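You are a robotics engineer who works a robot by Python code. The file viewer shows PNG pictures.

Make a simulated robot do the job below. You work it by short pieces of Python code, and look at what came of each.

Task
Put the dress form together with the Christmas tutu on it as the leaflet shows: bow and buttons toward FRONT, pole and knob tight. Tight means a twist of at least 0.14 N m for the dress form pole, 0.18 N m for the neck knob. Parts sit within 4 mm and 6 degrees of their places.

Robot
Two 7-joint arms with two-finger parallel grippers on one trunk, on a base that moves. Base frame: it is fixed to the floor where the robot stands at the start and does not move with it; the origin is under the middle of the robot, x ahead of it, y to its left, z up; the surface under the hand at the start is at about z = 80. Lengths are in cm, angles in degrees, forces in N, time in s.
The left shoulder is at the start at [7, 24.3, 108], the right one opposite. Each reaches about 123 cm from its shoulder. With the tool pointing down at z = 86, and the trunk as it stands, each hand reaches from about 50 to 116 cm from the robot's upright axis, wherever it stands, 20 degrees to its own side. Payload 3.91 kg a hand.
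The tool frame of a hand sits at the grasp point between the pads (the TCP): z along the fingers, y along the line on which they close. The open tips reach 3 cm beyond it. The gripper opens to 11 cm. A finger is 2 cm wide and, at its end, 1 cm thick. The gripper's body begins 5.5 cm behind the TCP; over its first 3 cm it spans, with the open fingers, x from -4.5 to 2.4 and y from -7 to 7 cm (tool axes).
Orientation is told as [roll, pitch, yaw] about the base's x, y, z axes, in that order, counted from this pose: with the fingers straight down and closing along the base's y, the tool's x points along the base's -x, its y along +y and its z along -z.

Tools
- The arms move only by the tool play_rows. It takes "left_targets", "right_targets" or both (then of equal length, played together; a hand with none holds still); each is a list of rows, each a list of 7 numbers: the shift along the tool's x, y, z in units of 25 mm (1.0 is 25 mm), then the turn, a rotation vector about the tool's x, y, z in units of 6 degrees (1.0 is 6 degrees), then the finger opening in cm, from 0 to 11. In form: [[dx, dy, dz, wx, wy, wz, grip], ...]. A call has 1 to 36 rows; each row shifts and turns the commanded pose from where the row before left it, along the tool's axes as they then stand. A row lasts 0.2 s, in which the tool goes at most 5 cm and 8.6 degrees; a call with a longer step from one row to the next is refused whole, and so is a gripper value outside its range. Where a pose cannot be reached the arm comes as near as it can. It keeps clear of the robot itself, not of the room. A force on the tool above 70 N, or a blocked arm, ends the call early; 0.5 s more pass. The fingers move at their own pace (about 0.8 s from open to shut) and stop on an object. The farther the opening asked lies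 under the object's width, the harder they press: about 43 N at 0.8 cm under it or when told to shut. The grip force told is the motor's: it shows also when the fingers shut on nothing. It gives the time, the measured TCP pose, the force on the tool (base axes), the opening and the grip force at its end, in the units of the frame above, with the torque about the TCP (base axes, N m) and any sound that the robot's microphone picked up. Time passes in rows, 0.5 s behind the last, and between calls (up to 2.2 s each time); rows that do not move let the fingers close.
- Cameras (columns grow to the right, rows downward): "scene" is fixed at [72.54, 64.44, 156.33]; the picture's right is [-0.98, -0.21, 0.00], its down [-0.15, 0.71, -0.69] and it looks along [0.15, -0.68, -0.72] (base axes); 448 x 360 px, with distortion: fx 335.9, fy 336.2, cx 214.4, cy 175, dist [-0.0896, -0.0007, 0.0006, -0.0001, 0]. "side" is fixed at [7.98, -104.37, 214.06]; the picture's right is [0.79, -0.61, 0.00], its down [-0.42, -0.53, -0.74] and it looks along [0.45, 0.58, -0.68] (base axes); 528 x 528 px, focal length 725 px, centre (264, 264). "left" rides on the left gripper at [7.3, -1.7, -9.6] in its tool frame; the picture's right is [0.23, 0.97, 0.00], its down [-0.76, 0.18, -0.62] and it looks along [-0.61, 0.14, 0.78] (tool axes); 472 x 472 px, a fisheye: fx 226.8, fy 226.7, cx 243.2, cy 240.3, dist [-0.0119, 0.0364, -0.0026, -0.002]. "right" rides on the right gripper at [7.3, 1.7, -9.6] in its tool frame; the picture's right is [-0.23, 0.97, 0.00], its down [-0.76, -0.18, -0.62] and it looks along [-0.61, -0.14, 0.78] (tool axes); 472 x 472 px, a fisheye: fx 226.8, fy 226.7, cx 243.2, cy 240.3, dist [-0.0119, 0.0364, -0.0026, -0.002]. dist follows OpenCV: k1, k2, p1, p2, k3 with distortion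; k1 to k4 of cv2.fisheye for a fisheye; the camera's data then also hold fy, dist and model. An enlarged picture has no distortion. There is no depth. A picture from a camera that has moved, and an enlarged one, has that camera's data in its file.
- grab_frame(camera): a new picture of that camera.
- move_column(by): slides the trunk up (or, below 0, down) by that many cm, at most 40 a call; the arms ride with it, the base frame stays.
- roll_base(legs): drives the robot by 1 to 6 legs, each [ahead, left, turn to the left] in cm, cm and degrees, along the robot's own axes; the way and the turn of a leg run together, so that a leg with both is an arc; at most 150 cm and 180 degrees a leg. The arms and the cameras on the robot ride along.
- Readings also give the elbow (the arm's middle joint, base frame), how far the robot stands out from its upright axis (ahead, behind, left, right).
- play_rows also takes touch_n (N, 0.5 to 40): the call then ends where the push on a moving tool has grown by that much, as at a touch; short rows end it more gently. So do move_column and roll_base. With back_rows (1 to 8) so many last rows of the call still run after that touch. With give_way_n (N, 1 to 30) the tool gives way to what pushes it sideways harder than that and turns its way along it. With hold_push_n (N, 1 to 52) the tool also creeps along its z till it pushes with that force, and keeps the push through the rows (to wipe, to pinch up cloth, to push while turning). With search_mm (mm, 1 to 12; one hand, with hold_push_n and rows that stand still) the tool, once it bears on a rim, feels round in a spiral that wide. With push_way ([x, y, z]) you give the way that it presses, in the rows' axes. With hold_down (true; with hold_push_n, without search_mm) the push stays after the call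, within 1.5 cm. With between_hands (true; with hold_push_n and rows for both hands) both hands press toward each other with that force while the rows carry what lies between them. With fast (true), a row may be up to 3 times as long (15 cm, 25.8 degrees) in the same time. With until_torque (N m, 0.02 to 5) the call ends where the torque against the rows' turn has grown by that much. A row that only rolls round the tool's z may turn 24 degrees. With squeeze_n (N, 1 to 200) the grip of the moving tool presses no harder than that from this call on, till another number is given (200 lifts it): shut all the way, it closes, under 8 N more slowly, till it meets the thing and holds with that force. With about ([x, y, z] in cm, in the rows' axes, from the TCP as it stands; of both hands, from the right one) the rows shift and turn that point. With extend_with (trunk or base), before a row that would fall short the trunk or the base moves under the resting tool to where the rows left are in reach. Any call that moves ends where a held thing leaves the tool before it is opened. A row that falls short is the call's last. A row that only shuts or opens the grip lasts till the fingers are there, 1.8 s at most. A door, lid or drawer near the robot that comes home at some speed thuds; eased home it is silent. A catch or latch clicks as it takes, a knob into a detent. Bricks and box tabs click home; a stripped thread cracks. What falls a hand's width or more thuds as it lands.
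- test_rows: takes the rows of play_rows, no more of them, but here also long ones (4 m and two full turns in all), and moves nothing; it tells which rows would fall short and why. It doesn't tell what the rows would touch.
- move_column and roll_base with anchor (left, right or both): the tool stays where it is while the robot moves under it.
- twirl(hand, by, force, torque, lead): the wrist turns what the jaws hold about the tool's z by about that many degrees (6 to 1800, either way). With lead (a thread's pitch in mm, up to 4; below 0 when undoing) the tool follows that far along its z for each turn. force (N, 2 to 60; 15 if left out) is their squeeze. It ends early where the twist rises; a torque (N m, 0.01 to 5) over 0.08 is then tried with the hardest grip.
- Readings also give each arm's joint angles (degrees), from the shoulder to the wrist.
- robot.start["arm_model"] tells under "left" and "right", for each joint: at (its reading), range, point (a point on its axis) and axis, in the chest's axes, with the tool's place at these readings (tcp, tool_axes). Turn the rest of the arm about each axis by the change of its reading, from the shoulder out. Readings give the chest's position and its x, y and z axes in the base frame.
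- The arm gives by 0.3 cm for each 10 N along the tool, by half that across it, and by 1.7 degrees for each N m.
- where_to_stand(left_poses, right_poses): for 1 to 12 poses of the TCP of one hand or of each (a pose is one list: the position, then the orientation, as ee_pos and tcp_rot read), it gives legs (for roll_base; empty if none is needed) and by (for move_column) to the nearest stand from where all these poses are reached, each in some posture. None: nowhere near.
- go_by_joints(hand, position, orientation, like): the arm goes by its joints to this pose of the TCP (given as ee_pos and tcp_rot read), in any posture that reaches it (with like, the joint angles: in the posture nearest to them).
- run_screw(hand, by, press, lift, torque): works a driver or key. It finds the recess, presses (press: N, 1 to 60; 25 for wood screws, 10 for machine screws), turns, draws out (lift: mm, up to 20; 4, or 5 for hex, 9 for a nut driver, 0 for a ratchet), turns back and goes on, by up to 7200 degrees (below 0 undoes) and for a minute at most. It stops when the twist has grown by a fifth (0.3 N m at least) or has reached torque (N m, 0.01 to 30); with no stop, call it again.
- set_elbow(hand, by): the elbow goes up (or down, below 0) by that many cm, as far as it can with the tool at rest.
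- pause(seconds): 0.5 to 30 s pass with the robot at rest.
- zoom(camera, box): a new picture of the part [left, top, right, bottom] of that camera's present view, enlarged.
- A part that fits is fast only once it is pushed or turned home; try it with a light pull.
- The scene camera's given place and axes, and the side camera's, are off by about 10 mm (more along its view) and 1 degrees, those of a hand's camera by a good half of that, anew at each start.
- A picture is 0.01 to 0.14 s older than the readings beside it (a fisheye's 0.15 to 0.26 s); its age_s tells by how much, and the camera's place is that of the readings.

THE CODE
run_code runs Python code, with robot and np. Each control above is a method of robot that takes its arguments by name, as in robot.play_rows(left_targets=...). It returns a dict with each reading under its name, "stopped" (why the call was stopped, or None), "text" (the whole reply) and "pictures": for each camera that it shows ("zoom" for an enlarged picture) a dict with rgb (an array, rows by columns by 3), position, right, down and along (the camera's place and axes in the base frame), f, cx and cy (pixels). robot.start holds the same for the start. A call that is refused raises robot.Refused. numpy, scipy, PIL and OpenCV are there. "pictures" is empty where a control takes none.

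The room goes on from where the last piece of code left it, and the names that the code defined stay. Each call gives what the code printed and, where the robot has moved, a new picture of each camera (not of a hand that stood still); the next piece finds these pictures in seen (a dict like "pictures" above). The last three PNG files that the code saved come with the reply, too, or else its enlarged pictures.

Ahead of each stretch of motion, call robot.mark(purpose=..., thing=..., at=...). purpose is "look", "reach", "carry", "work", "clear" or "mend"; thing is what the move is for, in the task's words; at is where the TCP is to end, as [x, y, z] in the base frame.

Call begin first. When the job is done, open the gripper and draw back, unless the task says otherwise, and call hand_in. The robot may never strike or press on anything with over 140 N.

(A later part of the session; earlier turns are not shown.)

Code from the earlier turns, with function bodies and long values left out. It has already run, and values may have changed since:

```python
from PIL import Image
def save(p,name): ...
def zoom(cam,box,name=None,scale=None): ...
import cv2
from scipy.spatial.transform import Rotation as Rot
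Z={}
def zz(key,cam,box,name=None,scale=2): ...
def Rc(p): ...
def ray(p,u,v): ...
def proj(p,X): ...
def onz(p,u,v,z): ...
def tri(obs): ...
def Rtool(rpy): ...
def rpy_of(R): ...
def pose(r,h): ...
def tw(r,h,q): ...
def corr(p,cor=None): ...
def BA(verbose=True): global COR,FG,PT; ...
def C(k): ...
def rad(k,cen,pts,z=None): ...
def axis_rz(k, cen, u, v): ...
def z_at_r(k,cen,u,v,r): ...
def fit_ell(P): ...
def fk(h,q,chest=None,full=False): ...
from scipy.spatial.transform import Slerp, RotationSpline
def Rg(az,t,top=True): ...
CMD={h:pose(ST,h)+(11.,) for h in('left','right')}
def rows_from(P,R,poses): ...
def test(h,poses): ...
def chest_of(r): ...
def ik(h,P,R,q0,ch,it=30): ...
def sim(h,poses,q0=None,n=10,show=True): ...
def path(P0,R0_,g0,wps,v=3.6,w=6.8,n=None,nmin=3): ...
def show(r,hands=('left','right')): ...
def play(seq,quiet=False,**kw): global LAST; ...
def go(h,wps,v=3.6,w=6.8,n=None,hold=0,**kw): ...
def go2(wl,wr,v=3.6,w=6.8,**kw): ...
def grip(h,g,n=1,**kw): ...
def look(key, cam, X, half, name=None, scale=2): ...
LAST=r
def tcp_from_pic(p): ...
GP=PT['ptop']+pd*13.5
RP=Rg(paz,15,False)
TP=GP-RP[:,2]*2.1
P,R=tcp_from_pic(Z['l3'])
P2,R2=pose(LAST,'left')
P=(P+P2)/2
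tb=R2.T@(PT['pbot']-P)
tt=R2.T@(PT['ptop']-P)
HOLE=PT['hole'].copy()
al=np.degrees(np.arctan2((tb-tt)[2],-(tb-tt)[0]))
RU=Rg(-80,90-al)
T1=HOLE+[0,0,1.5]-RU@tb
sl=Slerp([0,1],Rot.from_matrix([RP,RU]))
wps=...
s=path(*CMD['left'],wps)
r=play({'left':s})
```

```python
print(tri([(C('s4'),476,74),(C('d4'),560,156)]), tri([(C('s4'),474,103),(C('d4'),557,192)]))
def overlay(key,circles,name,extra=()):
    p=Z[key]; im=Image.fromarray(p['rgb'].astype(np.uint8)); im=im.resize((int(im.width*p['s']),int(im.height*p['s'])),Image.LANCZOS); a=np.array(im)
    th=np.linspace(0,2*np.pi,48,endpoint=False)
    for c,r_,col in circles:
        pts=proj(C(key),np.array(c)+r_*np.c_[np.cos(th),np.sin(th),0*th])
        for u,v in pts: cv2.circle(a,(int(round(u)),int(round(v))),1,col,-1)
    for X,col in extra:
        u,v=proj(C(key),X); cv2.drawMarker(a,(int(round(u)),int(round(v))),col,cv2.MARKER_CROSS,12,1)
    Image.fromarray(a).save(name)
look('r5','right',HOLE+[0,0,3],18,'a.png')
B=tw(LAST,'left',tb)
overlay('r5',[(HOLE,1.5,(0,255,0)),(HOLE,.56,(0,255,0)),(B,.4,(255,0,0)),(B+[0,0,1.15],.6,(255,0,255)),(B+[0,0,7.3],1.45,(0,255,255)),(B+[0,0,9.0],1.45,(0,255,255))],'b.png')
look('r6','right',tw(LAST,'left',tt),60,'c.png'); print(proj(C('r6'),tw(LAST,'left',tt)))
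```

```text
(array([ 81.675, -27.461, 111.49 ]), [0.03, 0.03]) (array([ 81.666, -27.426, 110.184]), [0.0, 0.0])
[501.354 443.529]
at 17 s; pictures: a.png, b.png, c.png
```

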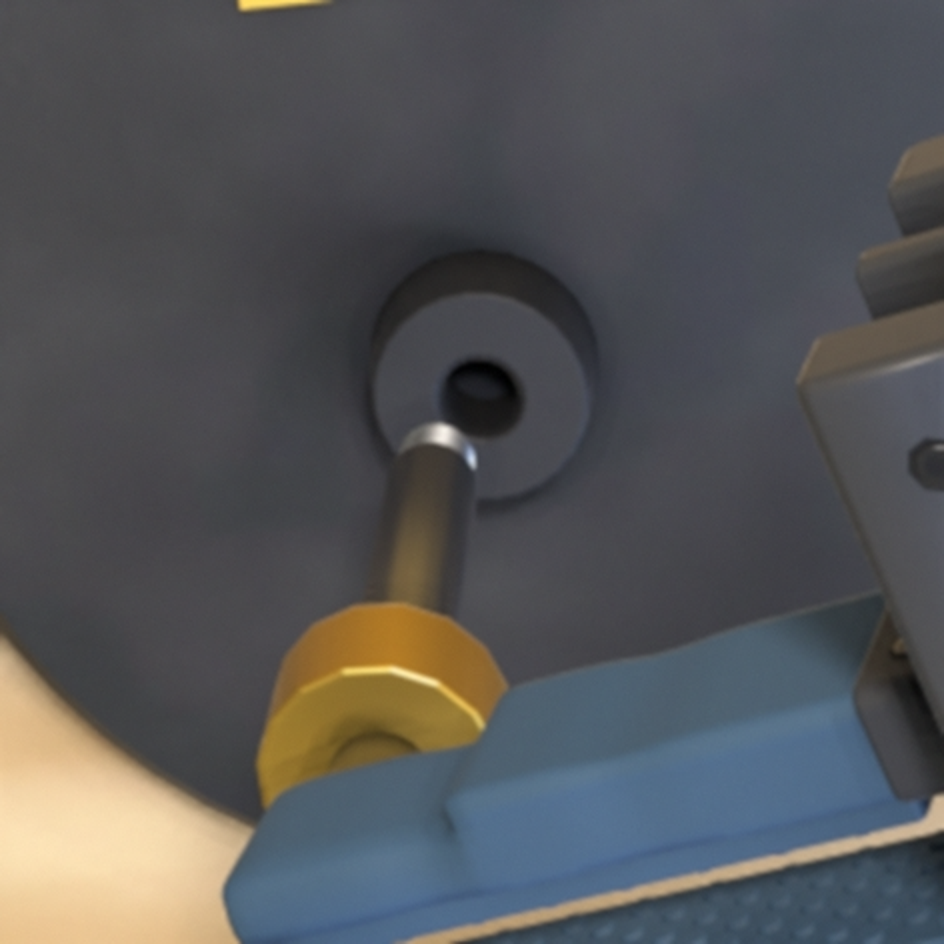

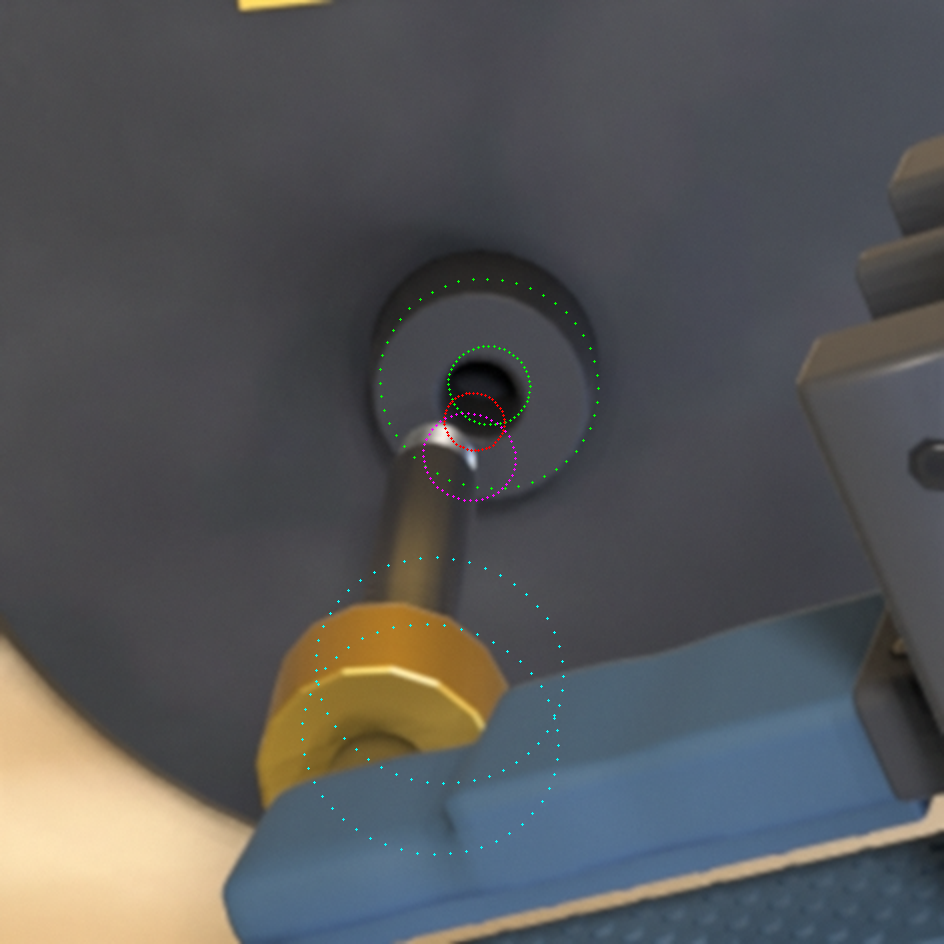

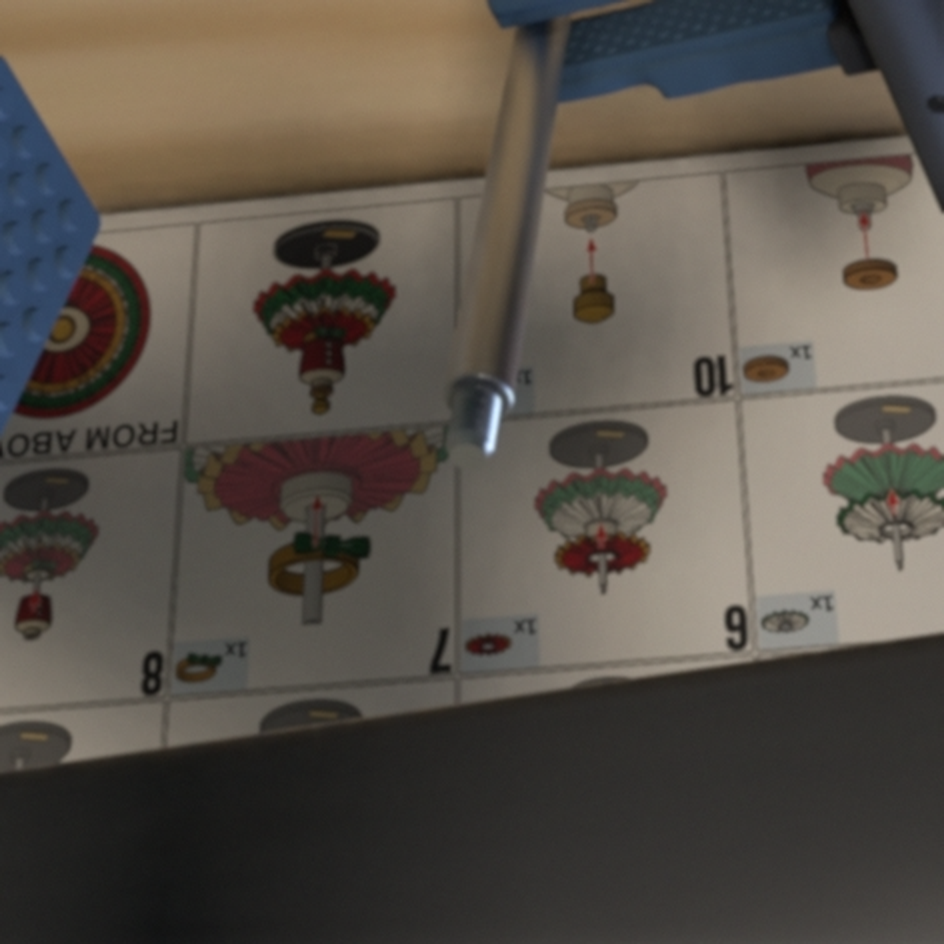

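```python
c=C('r5'); H=onz(c,482,398,HOLE[2]); print('hole',H)
for n,u,v,z in [('tip',438,452,84.8),('shoulder',433,488,85.95),('collartop',382,783,93.8)]:
    print(n,onz(c,u,v,z),onz(c,u,v,z)[:2]-H[:2])
print(tri([(C('s4'),474,103),(C('d4'),557,192),(C('r6'),483,397)]))
print('top by right', onz(C('r6'),483,397,110.18))
print(tcp_from_pic(Z['r5'])[0],LAST['right_ee_pos'],tcp_from_pic(Z['r2'])[0])
```

```text
hole [ 81.96  -27.08   83.034]
tip [ 81.865 -27.567  84.8  ] [-0.095 -0.488]
shoulder [ 81.868 -27.561  85.95 ] [-0.091 -0.481]
collartop [ 81.935 -27.661  93.8  ] [-0.025 -0.582]
(array([ 81.644, -27.513, 110.202]), [0.06, 0.06, 0.08])
top by right [ 81.665 -27.61  110.18 ]
[ 70.936 -21.597 120.499] [70.94, -21.58, 120.4] [ 70.898 -21.296 120.496]
at 17 s; pictures: none, as the robot has not moved
```

```python
P,R,g=CMD['left']
r=go('left',[(P+[0.09,0.48,-1.45],R,0)],v=.8,touch_n=4)
look('r5','right',HOLE+[0,0,3],18,'a.png')
```

```text
t 18.4 stopped: None
left pos [ 81.35 -24.28  97.28] err [-0.16 -0.06  0.3 ] [ 0.3  0.  -0. ] F [-0.4, 0.8, -2.2] T [0.03, 0.03, 0.0] open 1.11 grip 43.2 
   q [66.5, 19.3, -75.3, 91.4, -83.3, 24.5, -30.3] elbow [55.35, 38.76, 98.49]
{"left joints allow a turn about the tool's z of": [140.0, -320.0], 'robot x, y, heading': [-0.08, -0.12, -0.1], 'chest position': [1.27, -0.43, 118.51]}
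at 18 s; pictures: scene, left, side, a.png
```

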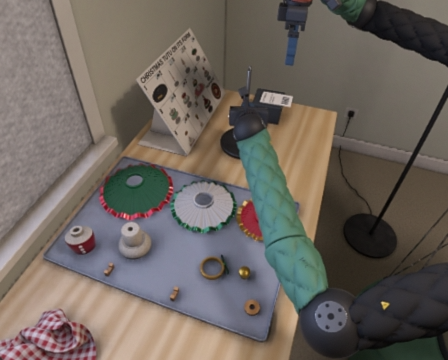

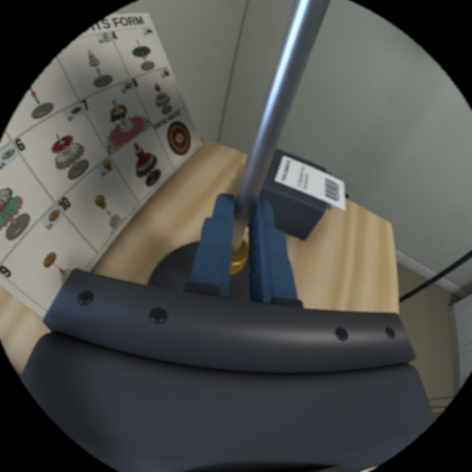

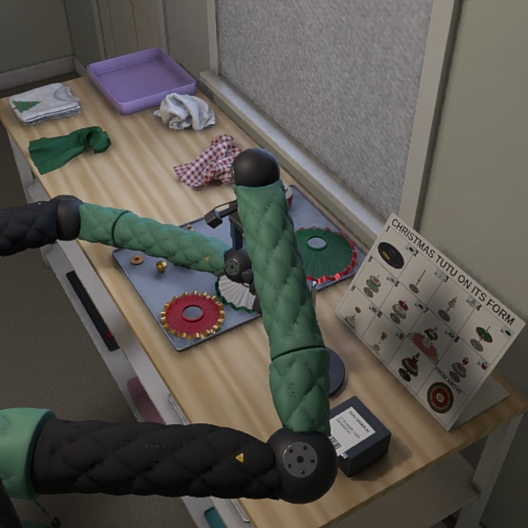

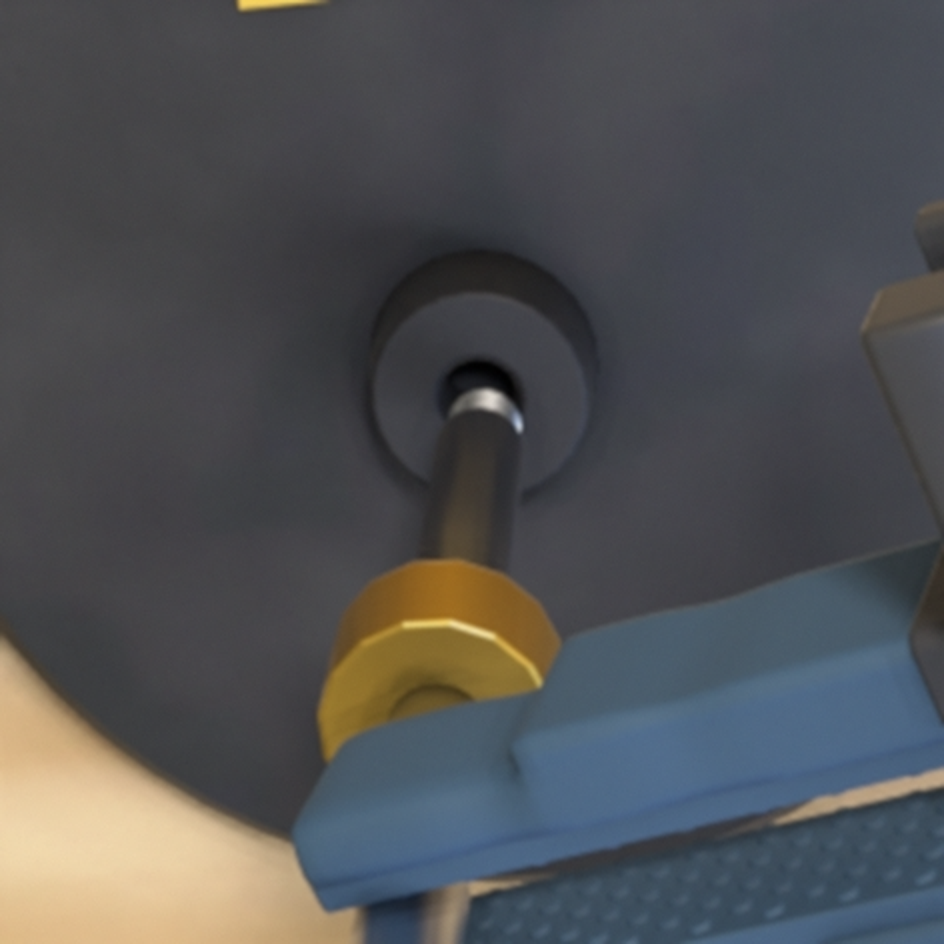

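```python
P,R,g=CMD['left']
s=[(P+[-.06,-.06,-.12*k],R,0) for k in range(1,15)]
r=play({'left':s},touch_n=3); print(r['text'])
look('r5','right',HOLE+[0,0,3],18,'a.png')
```

```text
t 20.7 stopped: stopped in row 9 (left hand): the force on the tool changed by as much as was asked; the commanded pose now lies on the row's line, as far along as the tool got
left pos [ 81.27 -24.49  96.13] err [0. 0. 0.] [0. 0. 0.] F [0.7, -2.3, -2.2] T [0.05, 0.06, -0.02] open 1.11 grip 43.5 
   q [65.9, 19.2, -75.3, 91.1, -83.2, 24.3, -31.0] elbow [55.06, 38.36, 98.16]
{"left joints allow a turn about the tool's z of": [140.0, -330.0], 'robot x, y, heading': [-0.08, -0.12, -0.1], 'chest position': [1.27, -0.44, 118.51], 'stopped in row 9 (left hand)': "the force on the tool changed by as much as was asked; the commanded pose now lies on the row's line, as far along as the tool got"}
time: 20.7
left_ee_pos: [81.27, -24.49, 96.13]
left_tcp_rot: [0.0, 75.0, 99.9]
left_wrist_force: [0.7, -2.3, -2.2]
left_torque: [0.05, 0.06, -0.02]
left_opening: 1.11
left_grip_force: 43.5
left_joint angles: [65.9, 19.2, -75.3, 91.1, -83.2, 24.3, -31.0]
left_elbow: [55.06, 38.36, 98.16]
right_ee_pos: [70.95, -21.59, 120.4]
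right_tcp_rot: [0.1, 0.2, 0.0]
right_wrist_force: [0.2, -0.1, 0.2]
right_torque: [0.0, 0.03, 0.0]
right_opening: 10.98
right_grip_force: 0.0
right_joint angles: [87.5, 45.5, -62.1, 109.6, -83.0, 115.1, -114.8]
right_elbow: [47.38, -60.53, 118.58]
left joints allow a turn about the tool's z of: [140.0, -330.0]
trunk travel left (down, up): [-63.1, 30.9]
robot x, y, heading: [-0.08, -0.12, -0.1]
stands out: [86.1, 27.0, 47.0, 70.3]
chest position: [1.27, -0.44, 118.51]
chest axes: [[0.9999, -0.0001, -0.0108], [0.0001, 1.0, 0.0024], [0.0108, -0.0024, 0.9999]]
stopped in row 9 (left hand): the force on the tool changed by as much as was asked; the commanded pose now lies on the row's line, as far along as the tool got
at 21 s; pictures: scene, left, side, a.png
```

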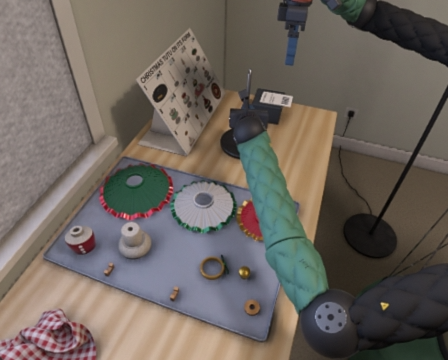

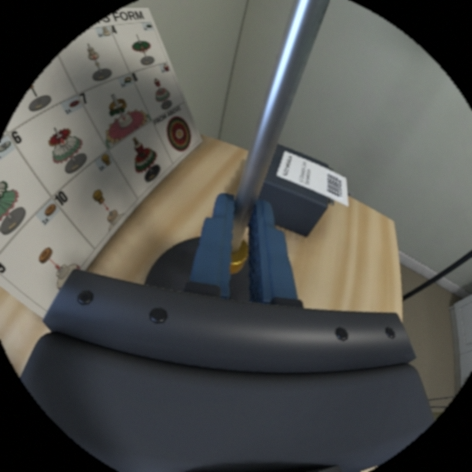

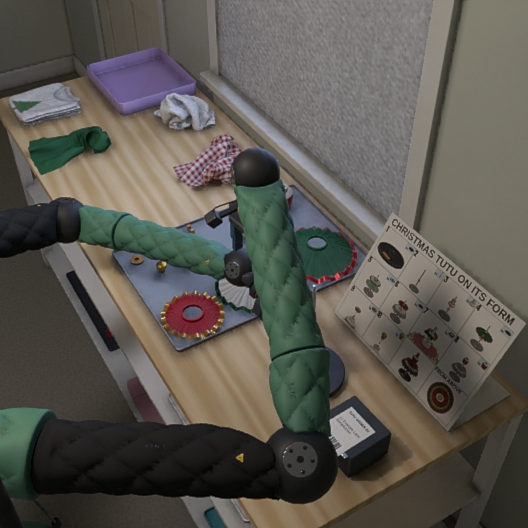

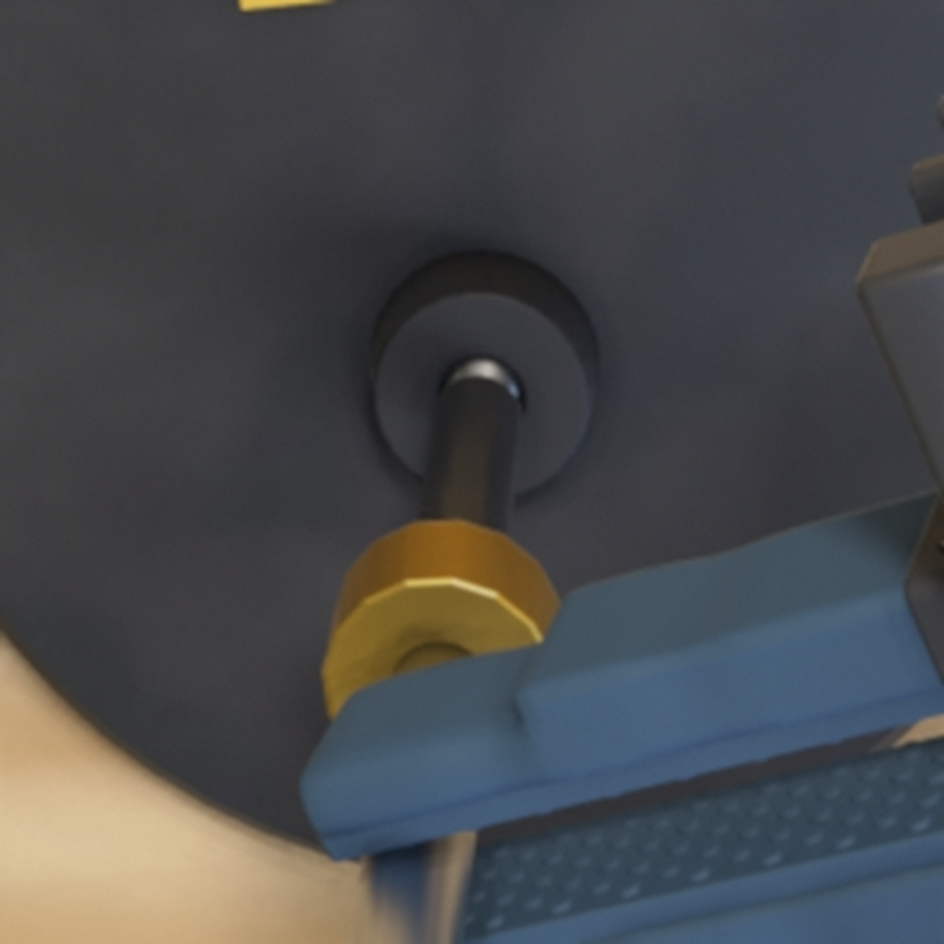

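```python
BIAS={'left':np.zeros(3),'right':np.zeros(3)}
CMD['right']=(np.array(LAST['right_ee_pos'],float),CMD['right'][1],11.)
TOP=np.array([81.75,-27.08,109.0])
RD=Rg(0,0,False)
robot.mark(purpose='reach',thing='dress form pole',at=[81.75,-27.08,106.6])
r=go('right',[(TOP+[-2,1,8.5],RD,5),(TOP+[0,0,4.5],RD,3)],v=2.5)
show(r,('left',))
look('r7','right',TOP,45,'a.png')
look('s7','scene',TOP+[0,0,2],28,'b.png')
look('d7','side',TOP+[0,0,2],44,'c.png')
for k in('r7','s7','d7'): print(proj(C(k),[TOP,TOP-[0,0,1.3]]))
```

```text
t 23.9 stopped: None
right pos [ 81.45 -26.75 113.71] err [-0.3   0.33  0.21] [0.1 0.  0.2] F [0.3, 0.4, 0.5] T [-0.01, -0.01, 0.01] open 3.01 grip 0.1 
   q [98.4, 47.7, -85.3, 96.8, -83.5, 99.7, -130.3] elbow [45.51, -61.64, 124.56]
{"right joints allow a turn about the tool's z of": [300.0, -40.0], 'robot x, y, heading': [-0.08, -0.12, -0.1], 'chest position': [1.29, -0.47, 118.46]}
t 23.9 stopped: None
left pos [ 81.27 -24.48  96.13] err [0.   0.01 0.  ] [0. 0. 0.] F [1.1, -1.9, -2.6] T [0.08, 0.05, -0.02] open 1.11 grip 43.0 
   q [66.0, 19.2, -75.4, 91.2, -83.1, 24.2, -31.0] elbow [55.01, 38.62, 98.08]
{"right joints allow a turn about the tool's z of": [300.0, -40.0], 'robot x, y, heading': [-0.08, -0.12, -0.1], 'chest position': [1.29, -0.47, 118.46]}
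[[485.607 492.419]
 [492.843 407.095]]
[[437.076 467.68 ]
 [431.674 530.052]]
[[522.321 606.789]
 [518.88  660.184]]
at 24 s; pictures: scene, right, side, a.png, b.png, c.png
```

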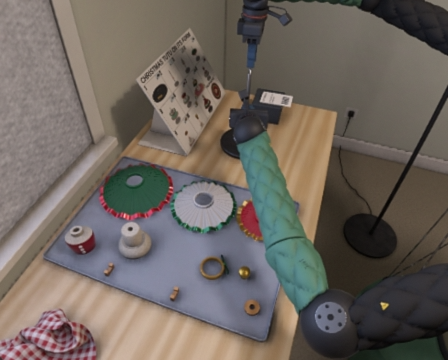

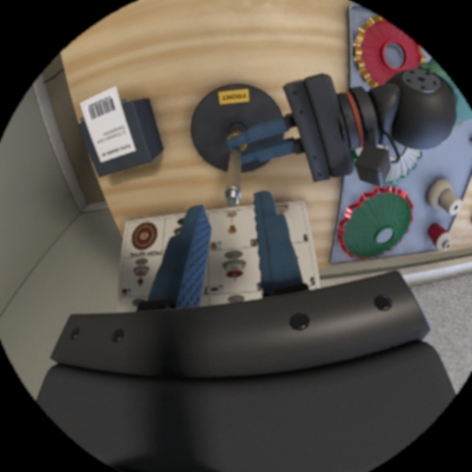

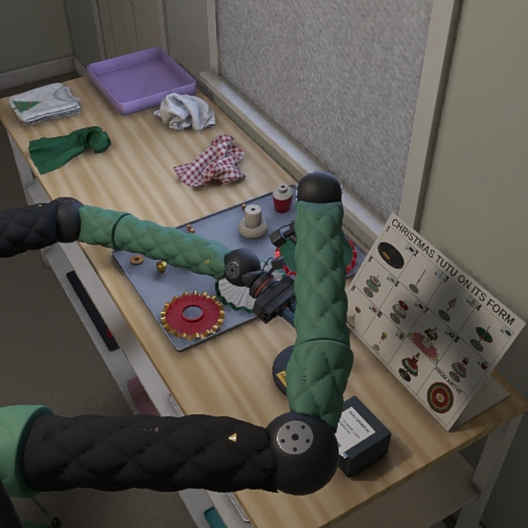

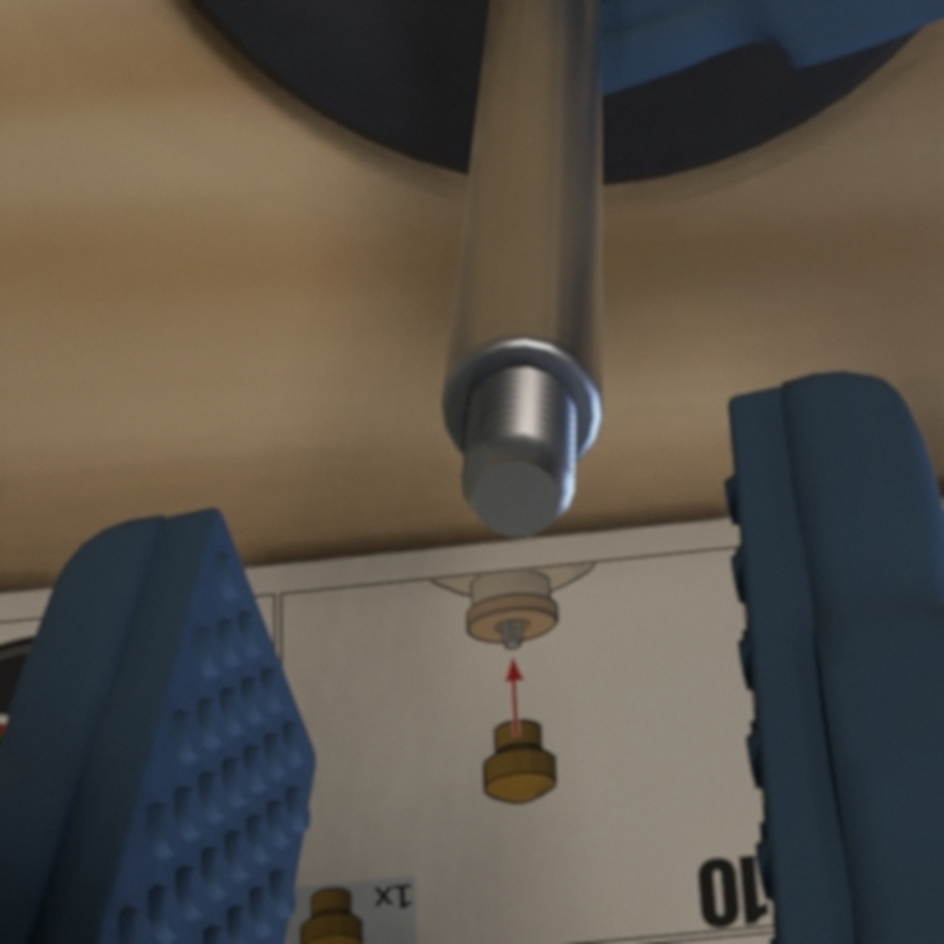

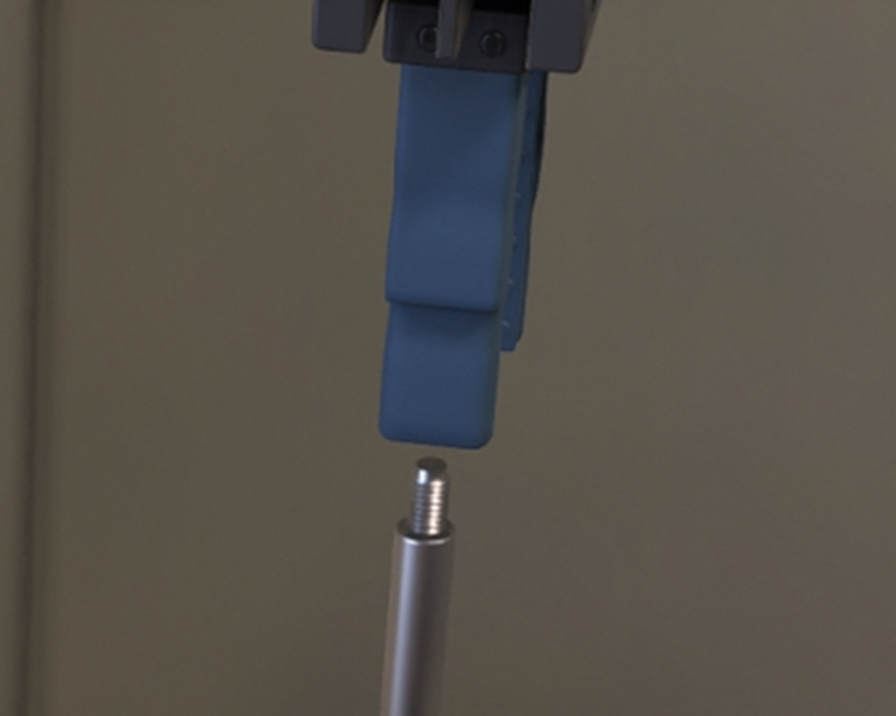

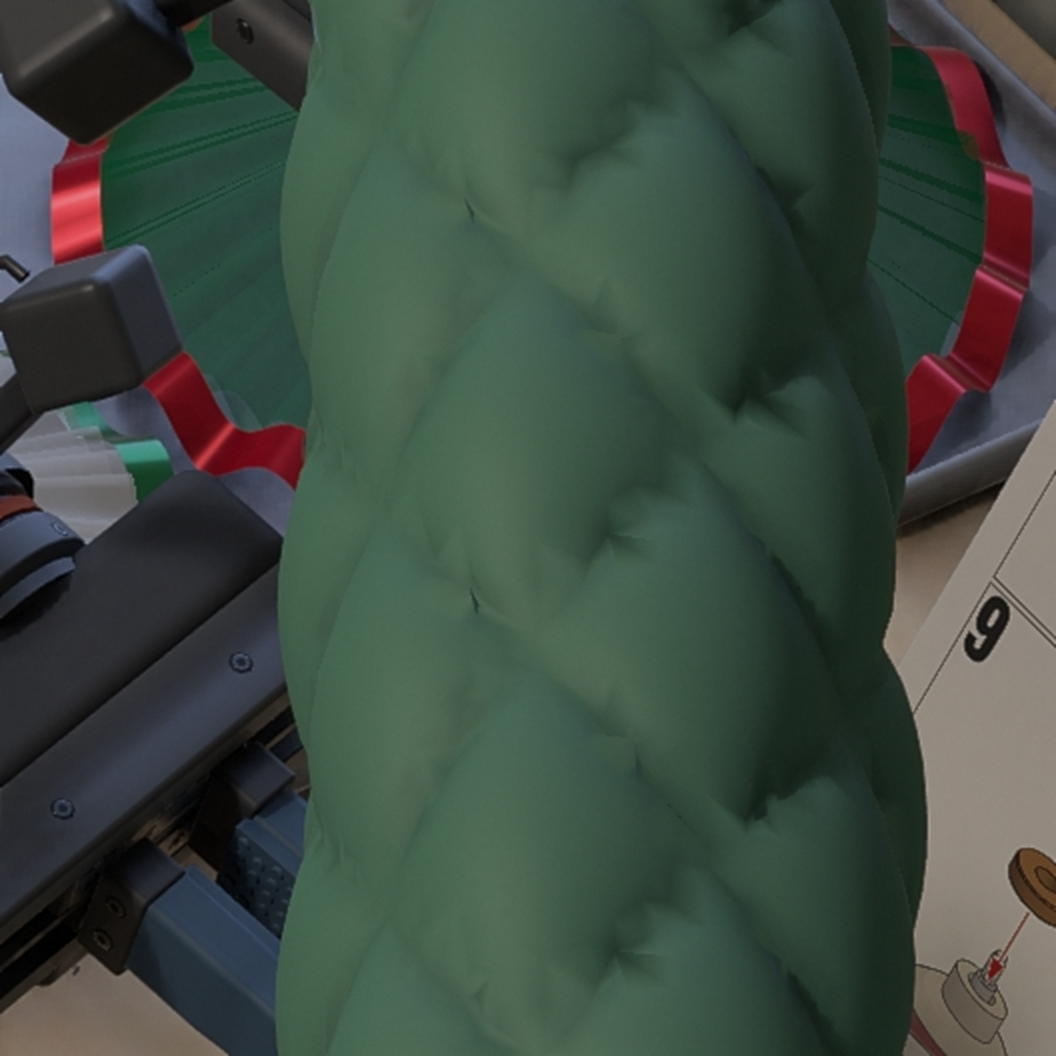

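```python
T_,e=tri([(C('r7'),517,498),(C('s7'),431,466)]); S_,e2=tri([(C('r7'),523,405),(C('s7'),426,532)]); print(T_,e,S_,e2)
P,R=pose(LAST,'right'); print('tool',R.T@(T_-P),R.T@(S_-P), tcp_from_pic(Z['r7'])[0])
for q in [(1,1,3),(1,-1,3),(-1,-1,3)]:
    X=tw(LAST,'right',(q[0]*FG[0],q[1]*(1.505+FG[1]),FG[2])); print(q,proj(C('r7'),X))
print([proj(C('s7'),tw(LAST,'right',(x,2.45,2.85))) for x in(-1,1)], proj(C('s7'),tw(LAST,'right',(.96,-1.63,2.93))))
```

```text
[ 81.821 -26.867 109.113] [0.03, 0.03] [ 81.804 -26.859 107.746] [0.04, 0.04]
tool [-0.371 -0.127  4.597] [-0.354 -0.12   5.964] [ 81.597 -26.765 113.621]
(1, 1, 3) [739.247 386.291]
(1, -1, 3) [212.606 500.618]
(-1, -1, 3) [311.456 750.512]
[array([386.164, 441.338]), array([493.098, 453.048])] [519.755 356.201]
at 24 s; pictures: none, as the robot has not moved
```

```python
P,R,g=CMD['right']
Pn=P+[0.33,-0.12,-7.0]
r=go('right',[(P+[.33,-.12,-2],R,3),(Pn,R,2.6)],v=1.8)
r=grip('right',0,n=3,squeeze_n=20); show(r,('left',))
look('r8','right',TOP-[0,0,2],45,'a.png')
look('s8','scene',TOP-[0,0,3],28,'b.png')
```

```text
t 25.8 stopped: None
right pos [ 81.89 -26.97 106.73] err [-0.19  0.23  0.23] [-0.2 -0.   0.2] F [0.3, -0.1, 0.0] T [-0.02, 0.01, 0.01] open 2.6 grip 0.0 
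   q [93.9, 48.3, -86.6, 98.0, -87.2, 95.7, -130.3] elbow [45.32, -62.01, 121.41]
{"right joints allow a turn about the tool's z of": [300.0, -40.0], 'robot x, y, heading': [-0.08, -0.12, -0.1], 'chest position': [1.3, -0.47, 118.46]}
t 27.5 stopped: None
right pos [ 81.87 -26.95 106.75] err [-0.21  0.25  0.25] [ 0.1 -0.2  0.2] F [0.4, 3.0, 1.0] T [-0.01, 0.05, 0.03] open 1.17 grip 17.8 
   q [93.8, 48.4, -86.5, 98.2, -87.2, 95.4, -130.3] elbow [45.52, -62.4, 121.22]
{"right joints allow a turn about the tool's z of": [300.0, -40.0], 'robot x, y, heading': [-0.08, -0.12, -0.1], 'chest position': [1.3, -0.46, 118.46]}
t 27.5 stopped: None
left pos [ 81.28 -24.49  96.13] err [0.01 0.   0.  ] [0. 0. 0.] F [-0.1, -1.5, -1.7] T [-0.02, -0.11, -0.05] open 1.11 grip 42.9 
   q [66.0, 19.2, -75.4, 91.2, -83.1, 24.2, -31.0] elbow [55.11, 38.68, 97.92]
{"right joints allow a turn about the tool's z of": [300.0, -40.0], 'robot x, y, heading': [-0.08, -0.12, -0.1], 'chest position': [1.3, -0.46, 118.46]}
at 28 s; pictures: scene, right, side, a.png, b.png
```

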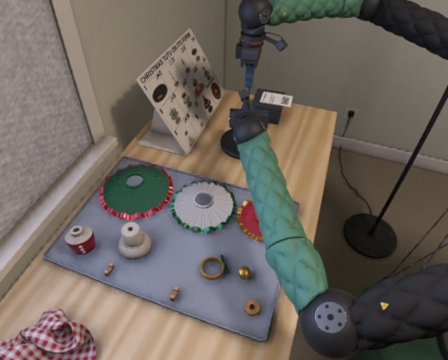

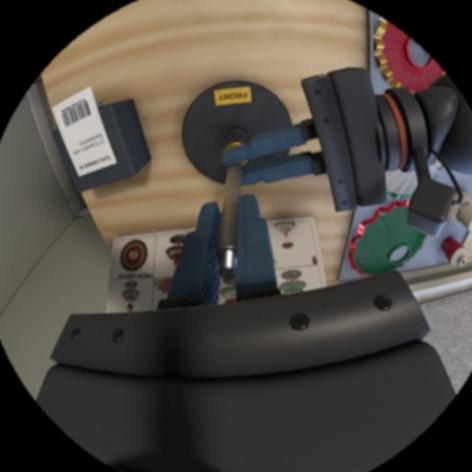

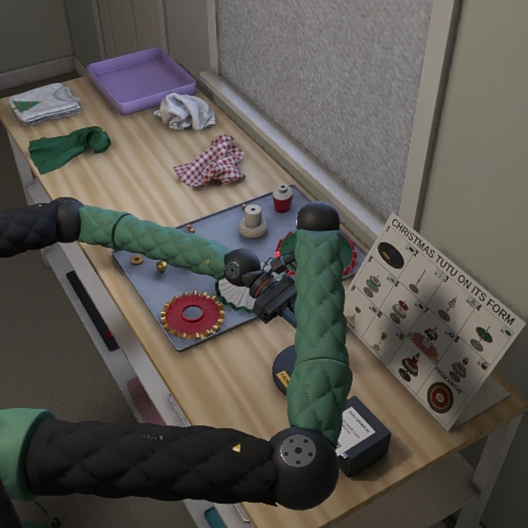

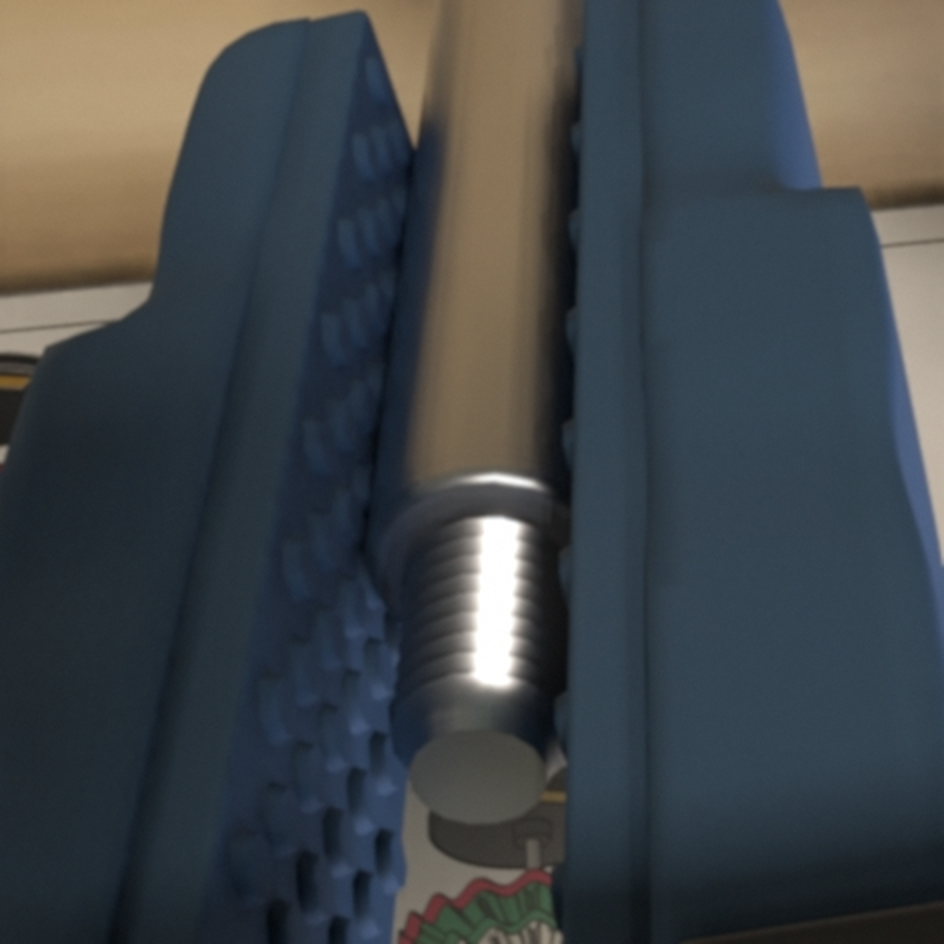

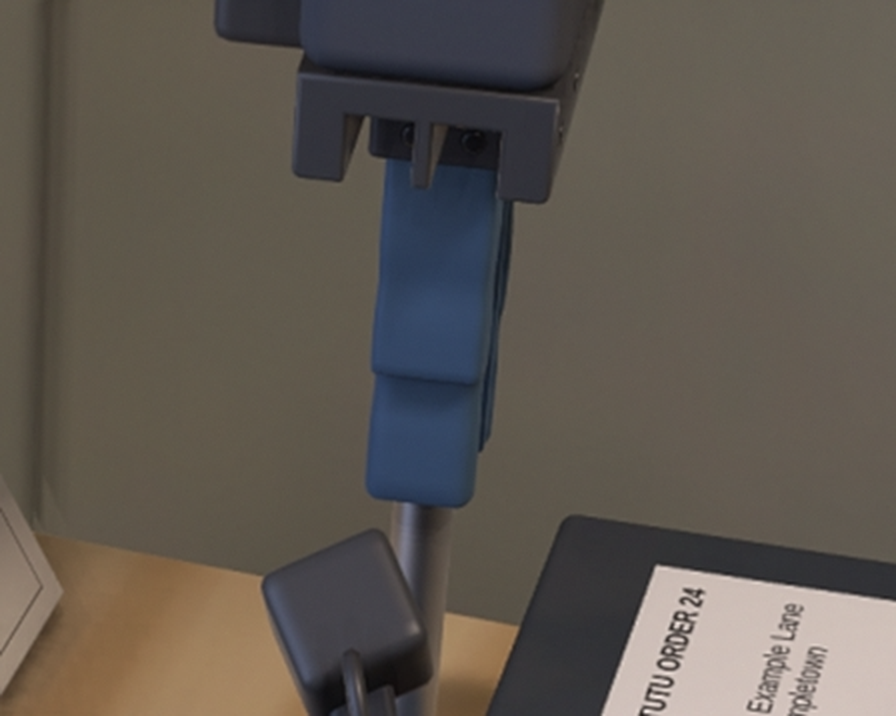

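```python
def in_tool(key,u,v,y=0):
    P,R=pose(Z[key]['state'],Z[key]['cam']); o,d=ray(C(key),u,v); o=R.T@(o-P); d=R.T@d; return o,d
o,d=in_tool('r8',476,777); print('stud top at tool z -2.37:',o+d*(-2.37-o[2])/d[2]); o,d=in_tool('r8',480,565); print(o+d*(-1.0-o[2])/d[2])
hd=np.array([np.cos(np.radians(-80)),np.sin(np.radians(-80)),0])
RH=Rg(-80,45)
TH=np.r_[HOLE[:2],0]-hd*(6.0+1.41)+[0,0,81.9+2.83]
robot.mark(purpose='reach',thing='base',at=[float(x) for x in TH])
P,R,g=CMD['left']
r=grip('left',3.2,n=1)
wps=[(P-hd*3.5+[0,0,-1],Rg(-80,70),3.2),(TH+[0,0,5],Rg(-80,52),1),(TH+[0,0,.5],RH,0)]
r=go('left',wps,v=2,w=5); show(r,('right',))
```

```text
stud top at tool z -2.37: [ 0.159 -0.02  -2.37 ]
[ 0.148 -0.072 -1.   ]
t 28.3 stopped: None
left pos [ 81.25 -24.5   96.15] err [-0.02 -0.01  0.02] [0.2 0.1 0.1] F [0.2, 0.6, -0.4] T [-0.02, 0.02, 0.01] open 3.2 grip 0.2 
   q [66.0, 19.2, -75.4, 91.2, -83.1, 24.3, -31.0] elbow [55.11, 38.68, 97.92]
{"left joints allow a turn about the tool's z of": [140.0, -330.0], 'robot x, y, heading': [-0.08, -0.12, -0.1], 'chest position': [1.27, -0.43, 118.46]}
t 30.8 stopped: None
left pos [ 80.52 -19.49  85.51] err [-0.    0.15  0.28] [-0.   0.   0.3] F [0.1, -0.2, -0.4] T [0.0, 0.05, 0.02] open 0.0 grip 33.1 
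   q [74.9, 20.4, -89.9, 90.4, -94.7, 40.5, -14.2] elbow [56.84, 39.36, 105.02]
{"left joints allow a turn about the tool's z of": [150.0, -190.0], 'robot x, y, heading': [-0.08, -0.12, -0.1], 'chest position': [1.29, -0.42, 118.5]}
t 30.8 stopped: None
right pos [ 81.87 -26.96 106.75] err [-0.21  0.24  0.25] [ 0.1 -0.2  0.2] F [0.9, 1.0, -0.2] T [-0.07, -0.03, 0.0] open 1.17 grip 17.6 
   q [93.8, 48.5, -86.5, 98.1, -87.2, 95.4, -130.3] elbow [45.52, -62.4, 121.22]
{"left joints allow a turn about the tool's z of": [150.0, -190.0], 'robot x, y, heading': [-0.08, -0.12, -0.1], 'chest position': [1.29, -0.42, 118.5]}
at 31 s; pictures: scene, left, side
```

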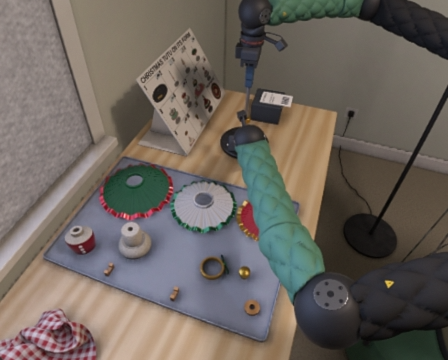

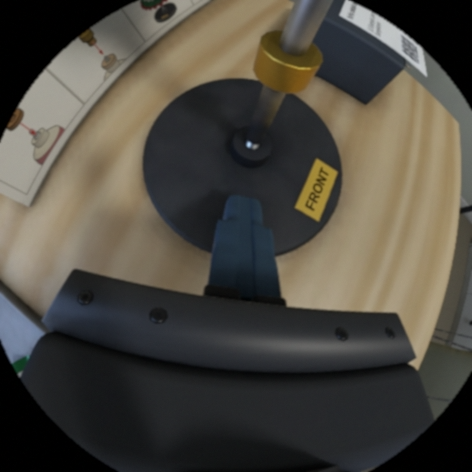

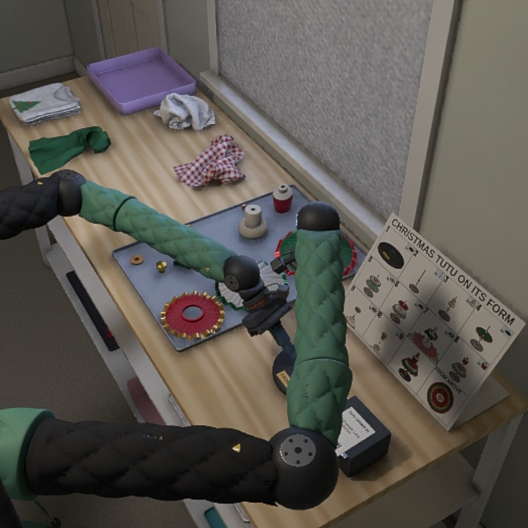

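```python
robot.mark(purpose='work',thing='base',at=[float(x) for x in TH])
P,R,g=CMD['left']
pw=[float(x) for x in R.T@np.array([0,0,-1.])]
r=play({'left':[(P,R,0)]*8},hold_push_n=15,push_way=pw,hold_down=True); print(r['text'][-400:])
look('l9','left',HOLE+[0,0,.5],30,'a.png')
```

```text
t 32.6 stopped: None
left pos [ 80.61 -19.54  84.54] err [0. 0. 0.] [0. 0. 0.] F [-1.3, -0.4, 14.8] T [-0.21, -0.01, 0.01] open 0.0 grip 33.2 
   q [74.0, 20.3, -89.8, 89.8, -94.8, 39.6, -15.2] elbow [56.99, 39.57, 104.12]
{"left joints allow a turn about the tool's z of": [150.0, -190.0], 'robot x, y, heading': [-0.08, -0.12, -0.1], 'chest position': [1.08, -0.26, 118.55]}
joint angles: [93.7, 48.4, -86.5, 97.9, -87.3, 95.3, -130.5]
right_elbow: [45.58, -61.95, 121.43]
left joints allow a turn about the tool's z of: [150.0, -190.0]
trunk travel left (down, up): [-63.1, 30.9]
robot x, y, heading: [-0.08, -0.12, -0.1]
stands out: [87.6, 27.0, 47.0, 71.1]
chest position: [1.08, -0.26, 118.55]
chest axes: [[1.0, 0.0, -0.0096], [0.0, 1.0, 0.0018], [0.0096, -0.0018, 1.0]]
at 33 s; pictures: scene, left, side, a.png
```

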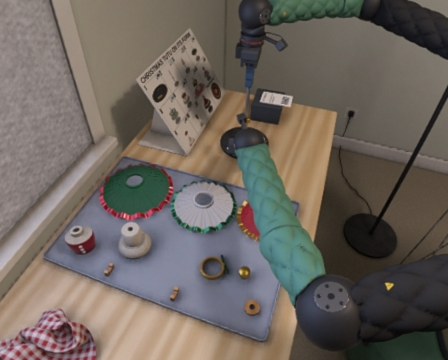

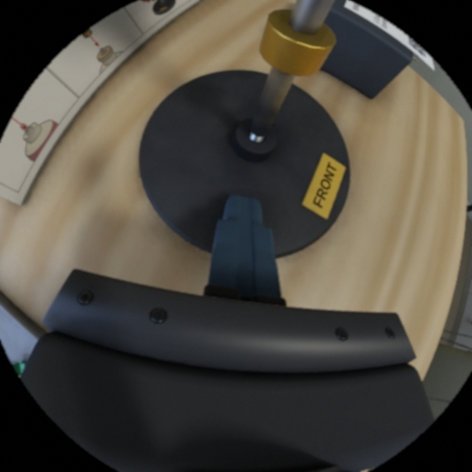

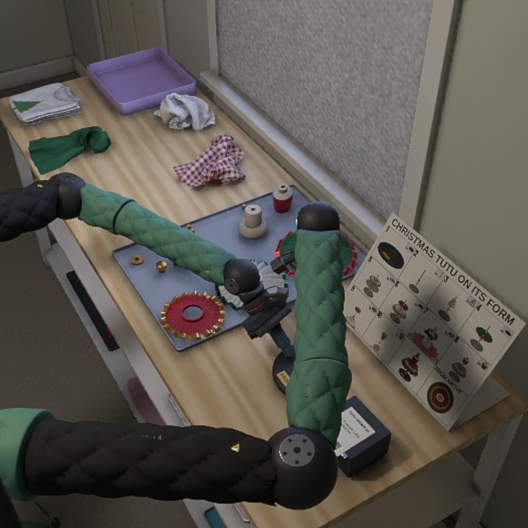

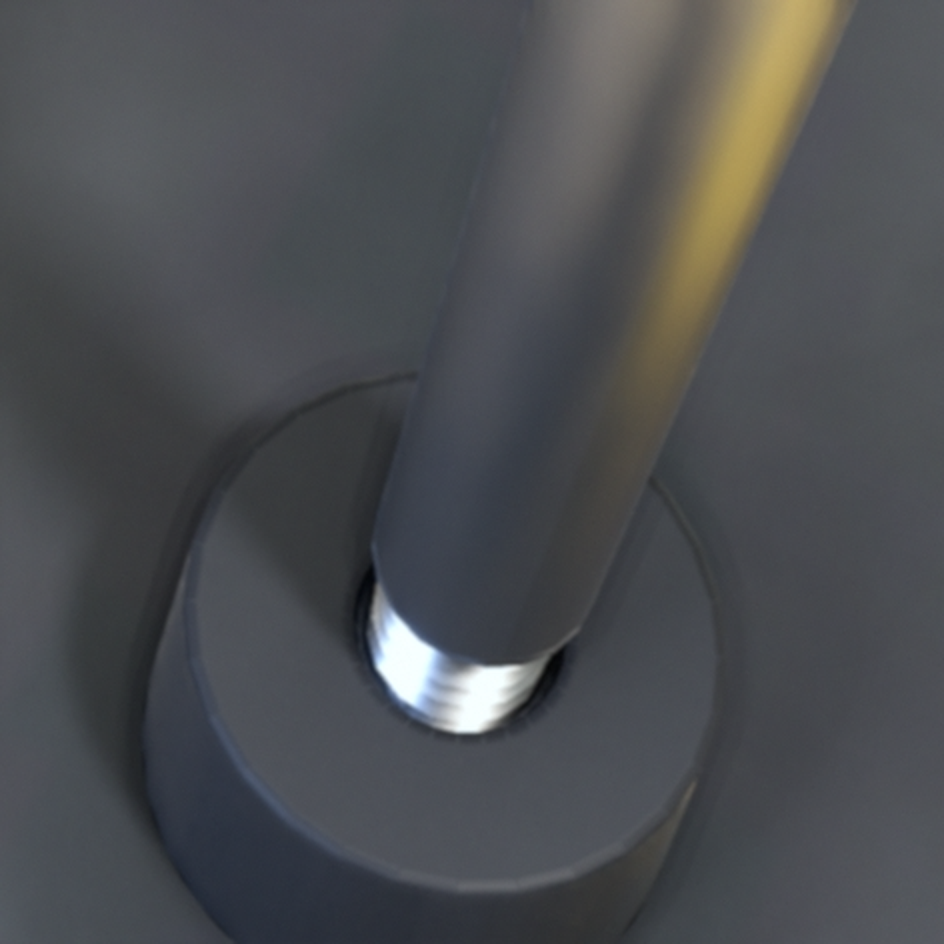

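```python
show(LAST,('right',))
robot.mark(purpose='work',thing='dress form pole',at=[81.85,-26.95,106.1])
r=robot.play_rows(right_targets=[[0,0,0,0,0,0,0]]*2+[[0,0,0,0,0,w,0] for w in [1,2]+[3]*13+[2,1]],hold_push_n=4,until_torque=0.15); LAST=r
CMD['right']=pose(r,'right')+(0,); show(r)
look('l10','left',HOLE+[0,0,.5],30,'a.png')
```

```text
t 32.6 stopped: None
right pos [ 81.86 -26.96 106.75] err [-0.22  0.24  0.25] [ 0.1 -0.2  0.2] F [-0.2, 1.2, -0.3] T [-0.04, -0.03, 0.01] open 1.17 grip 17.6 
   q [93.7, 48.4, -86.5, 97.9, -87.3, 95.3, -130.5] elbow [45.58, -61.95, 121.43]
{"left joints allow a turn about the tool's z of": [150.0, -190.0], 'robot x, y, heading': [-0.08, -0.12, -0.1], 'chest position': [1.08, -0.26, 118.55]}
t 37.1 stopped: None
left pos [ 80.65 -19.56  84.54] err [ 0.04 -0.02  0.  ] [0. 0. 0.] F [-0.8, 0.6, 13.1] T [-0.22, -0.02, -0.03] open 0.0 grip 33.4 
   q [74.0, 20.2, -89.8, 89.7, -94.8, 39.6, -15.2] elbow [56.99, 39.57, 104.12]
right pos [ 81.9  -27.11 106.61] err [0. 0. 0.] [0. 0. 0.] F [0.2, 1.7, 2.3] T [-0.04, -0.02, 0.01] open 1.17 grip 16.7 
   q [91.1, 48.2, -83.1, 97.8, -88.7, 97.3, 139.9] elbow [45.93, -62.11, 119.33]
{"right joints allow a turn about the tool's z of": [30.0, -310.0], 'robot x, y, heading': [-0.08, -0.12, -0.1], 'chest position': [1.07, -0.25, 118.55]}
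at 37 s; pictures: scene, right, side, a.png
```

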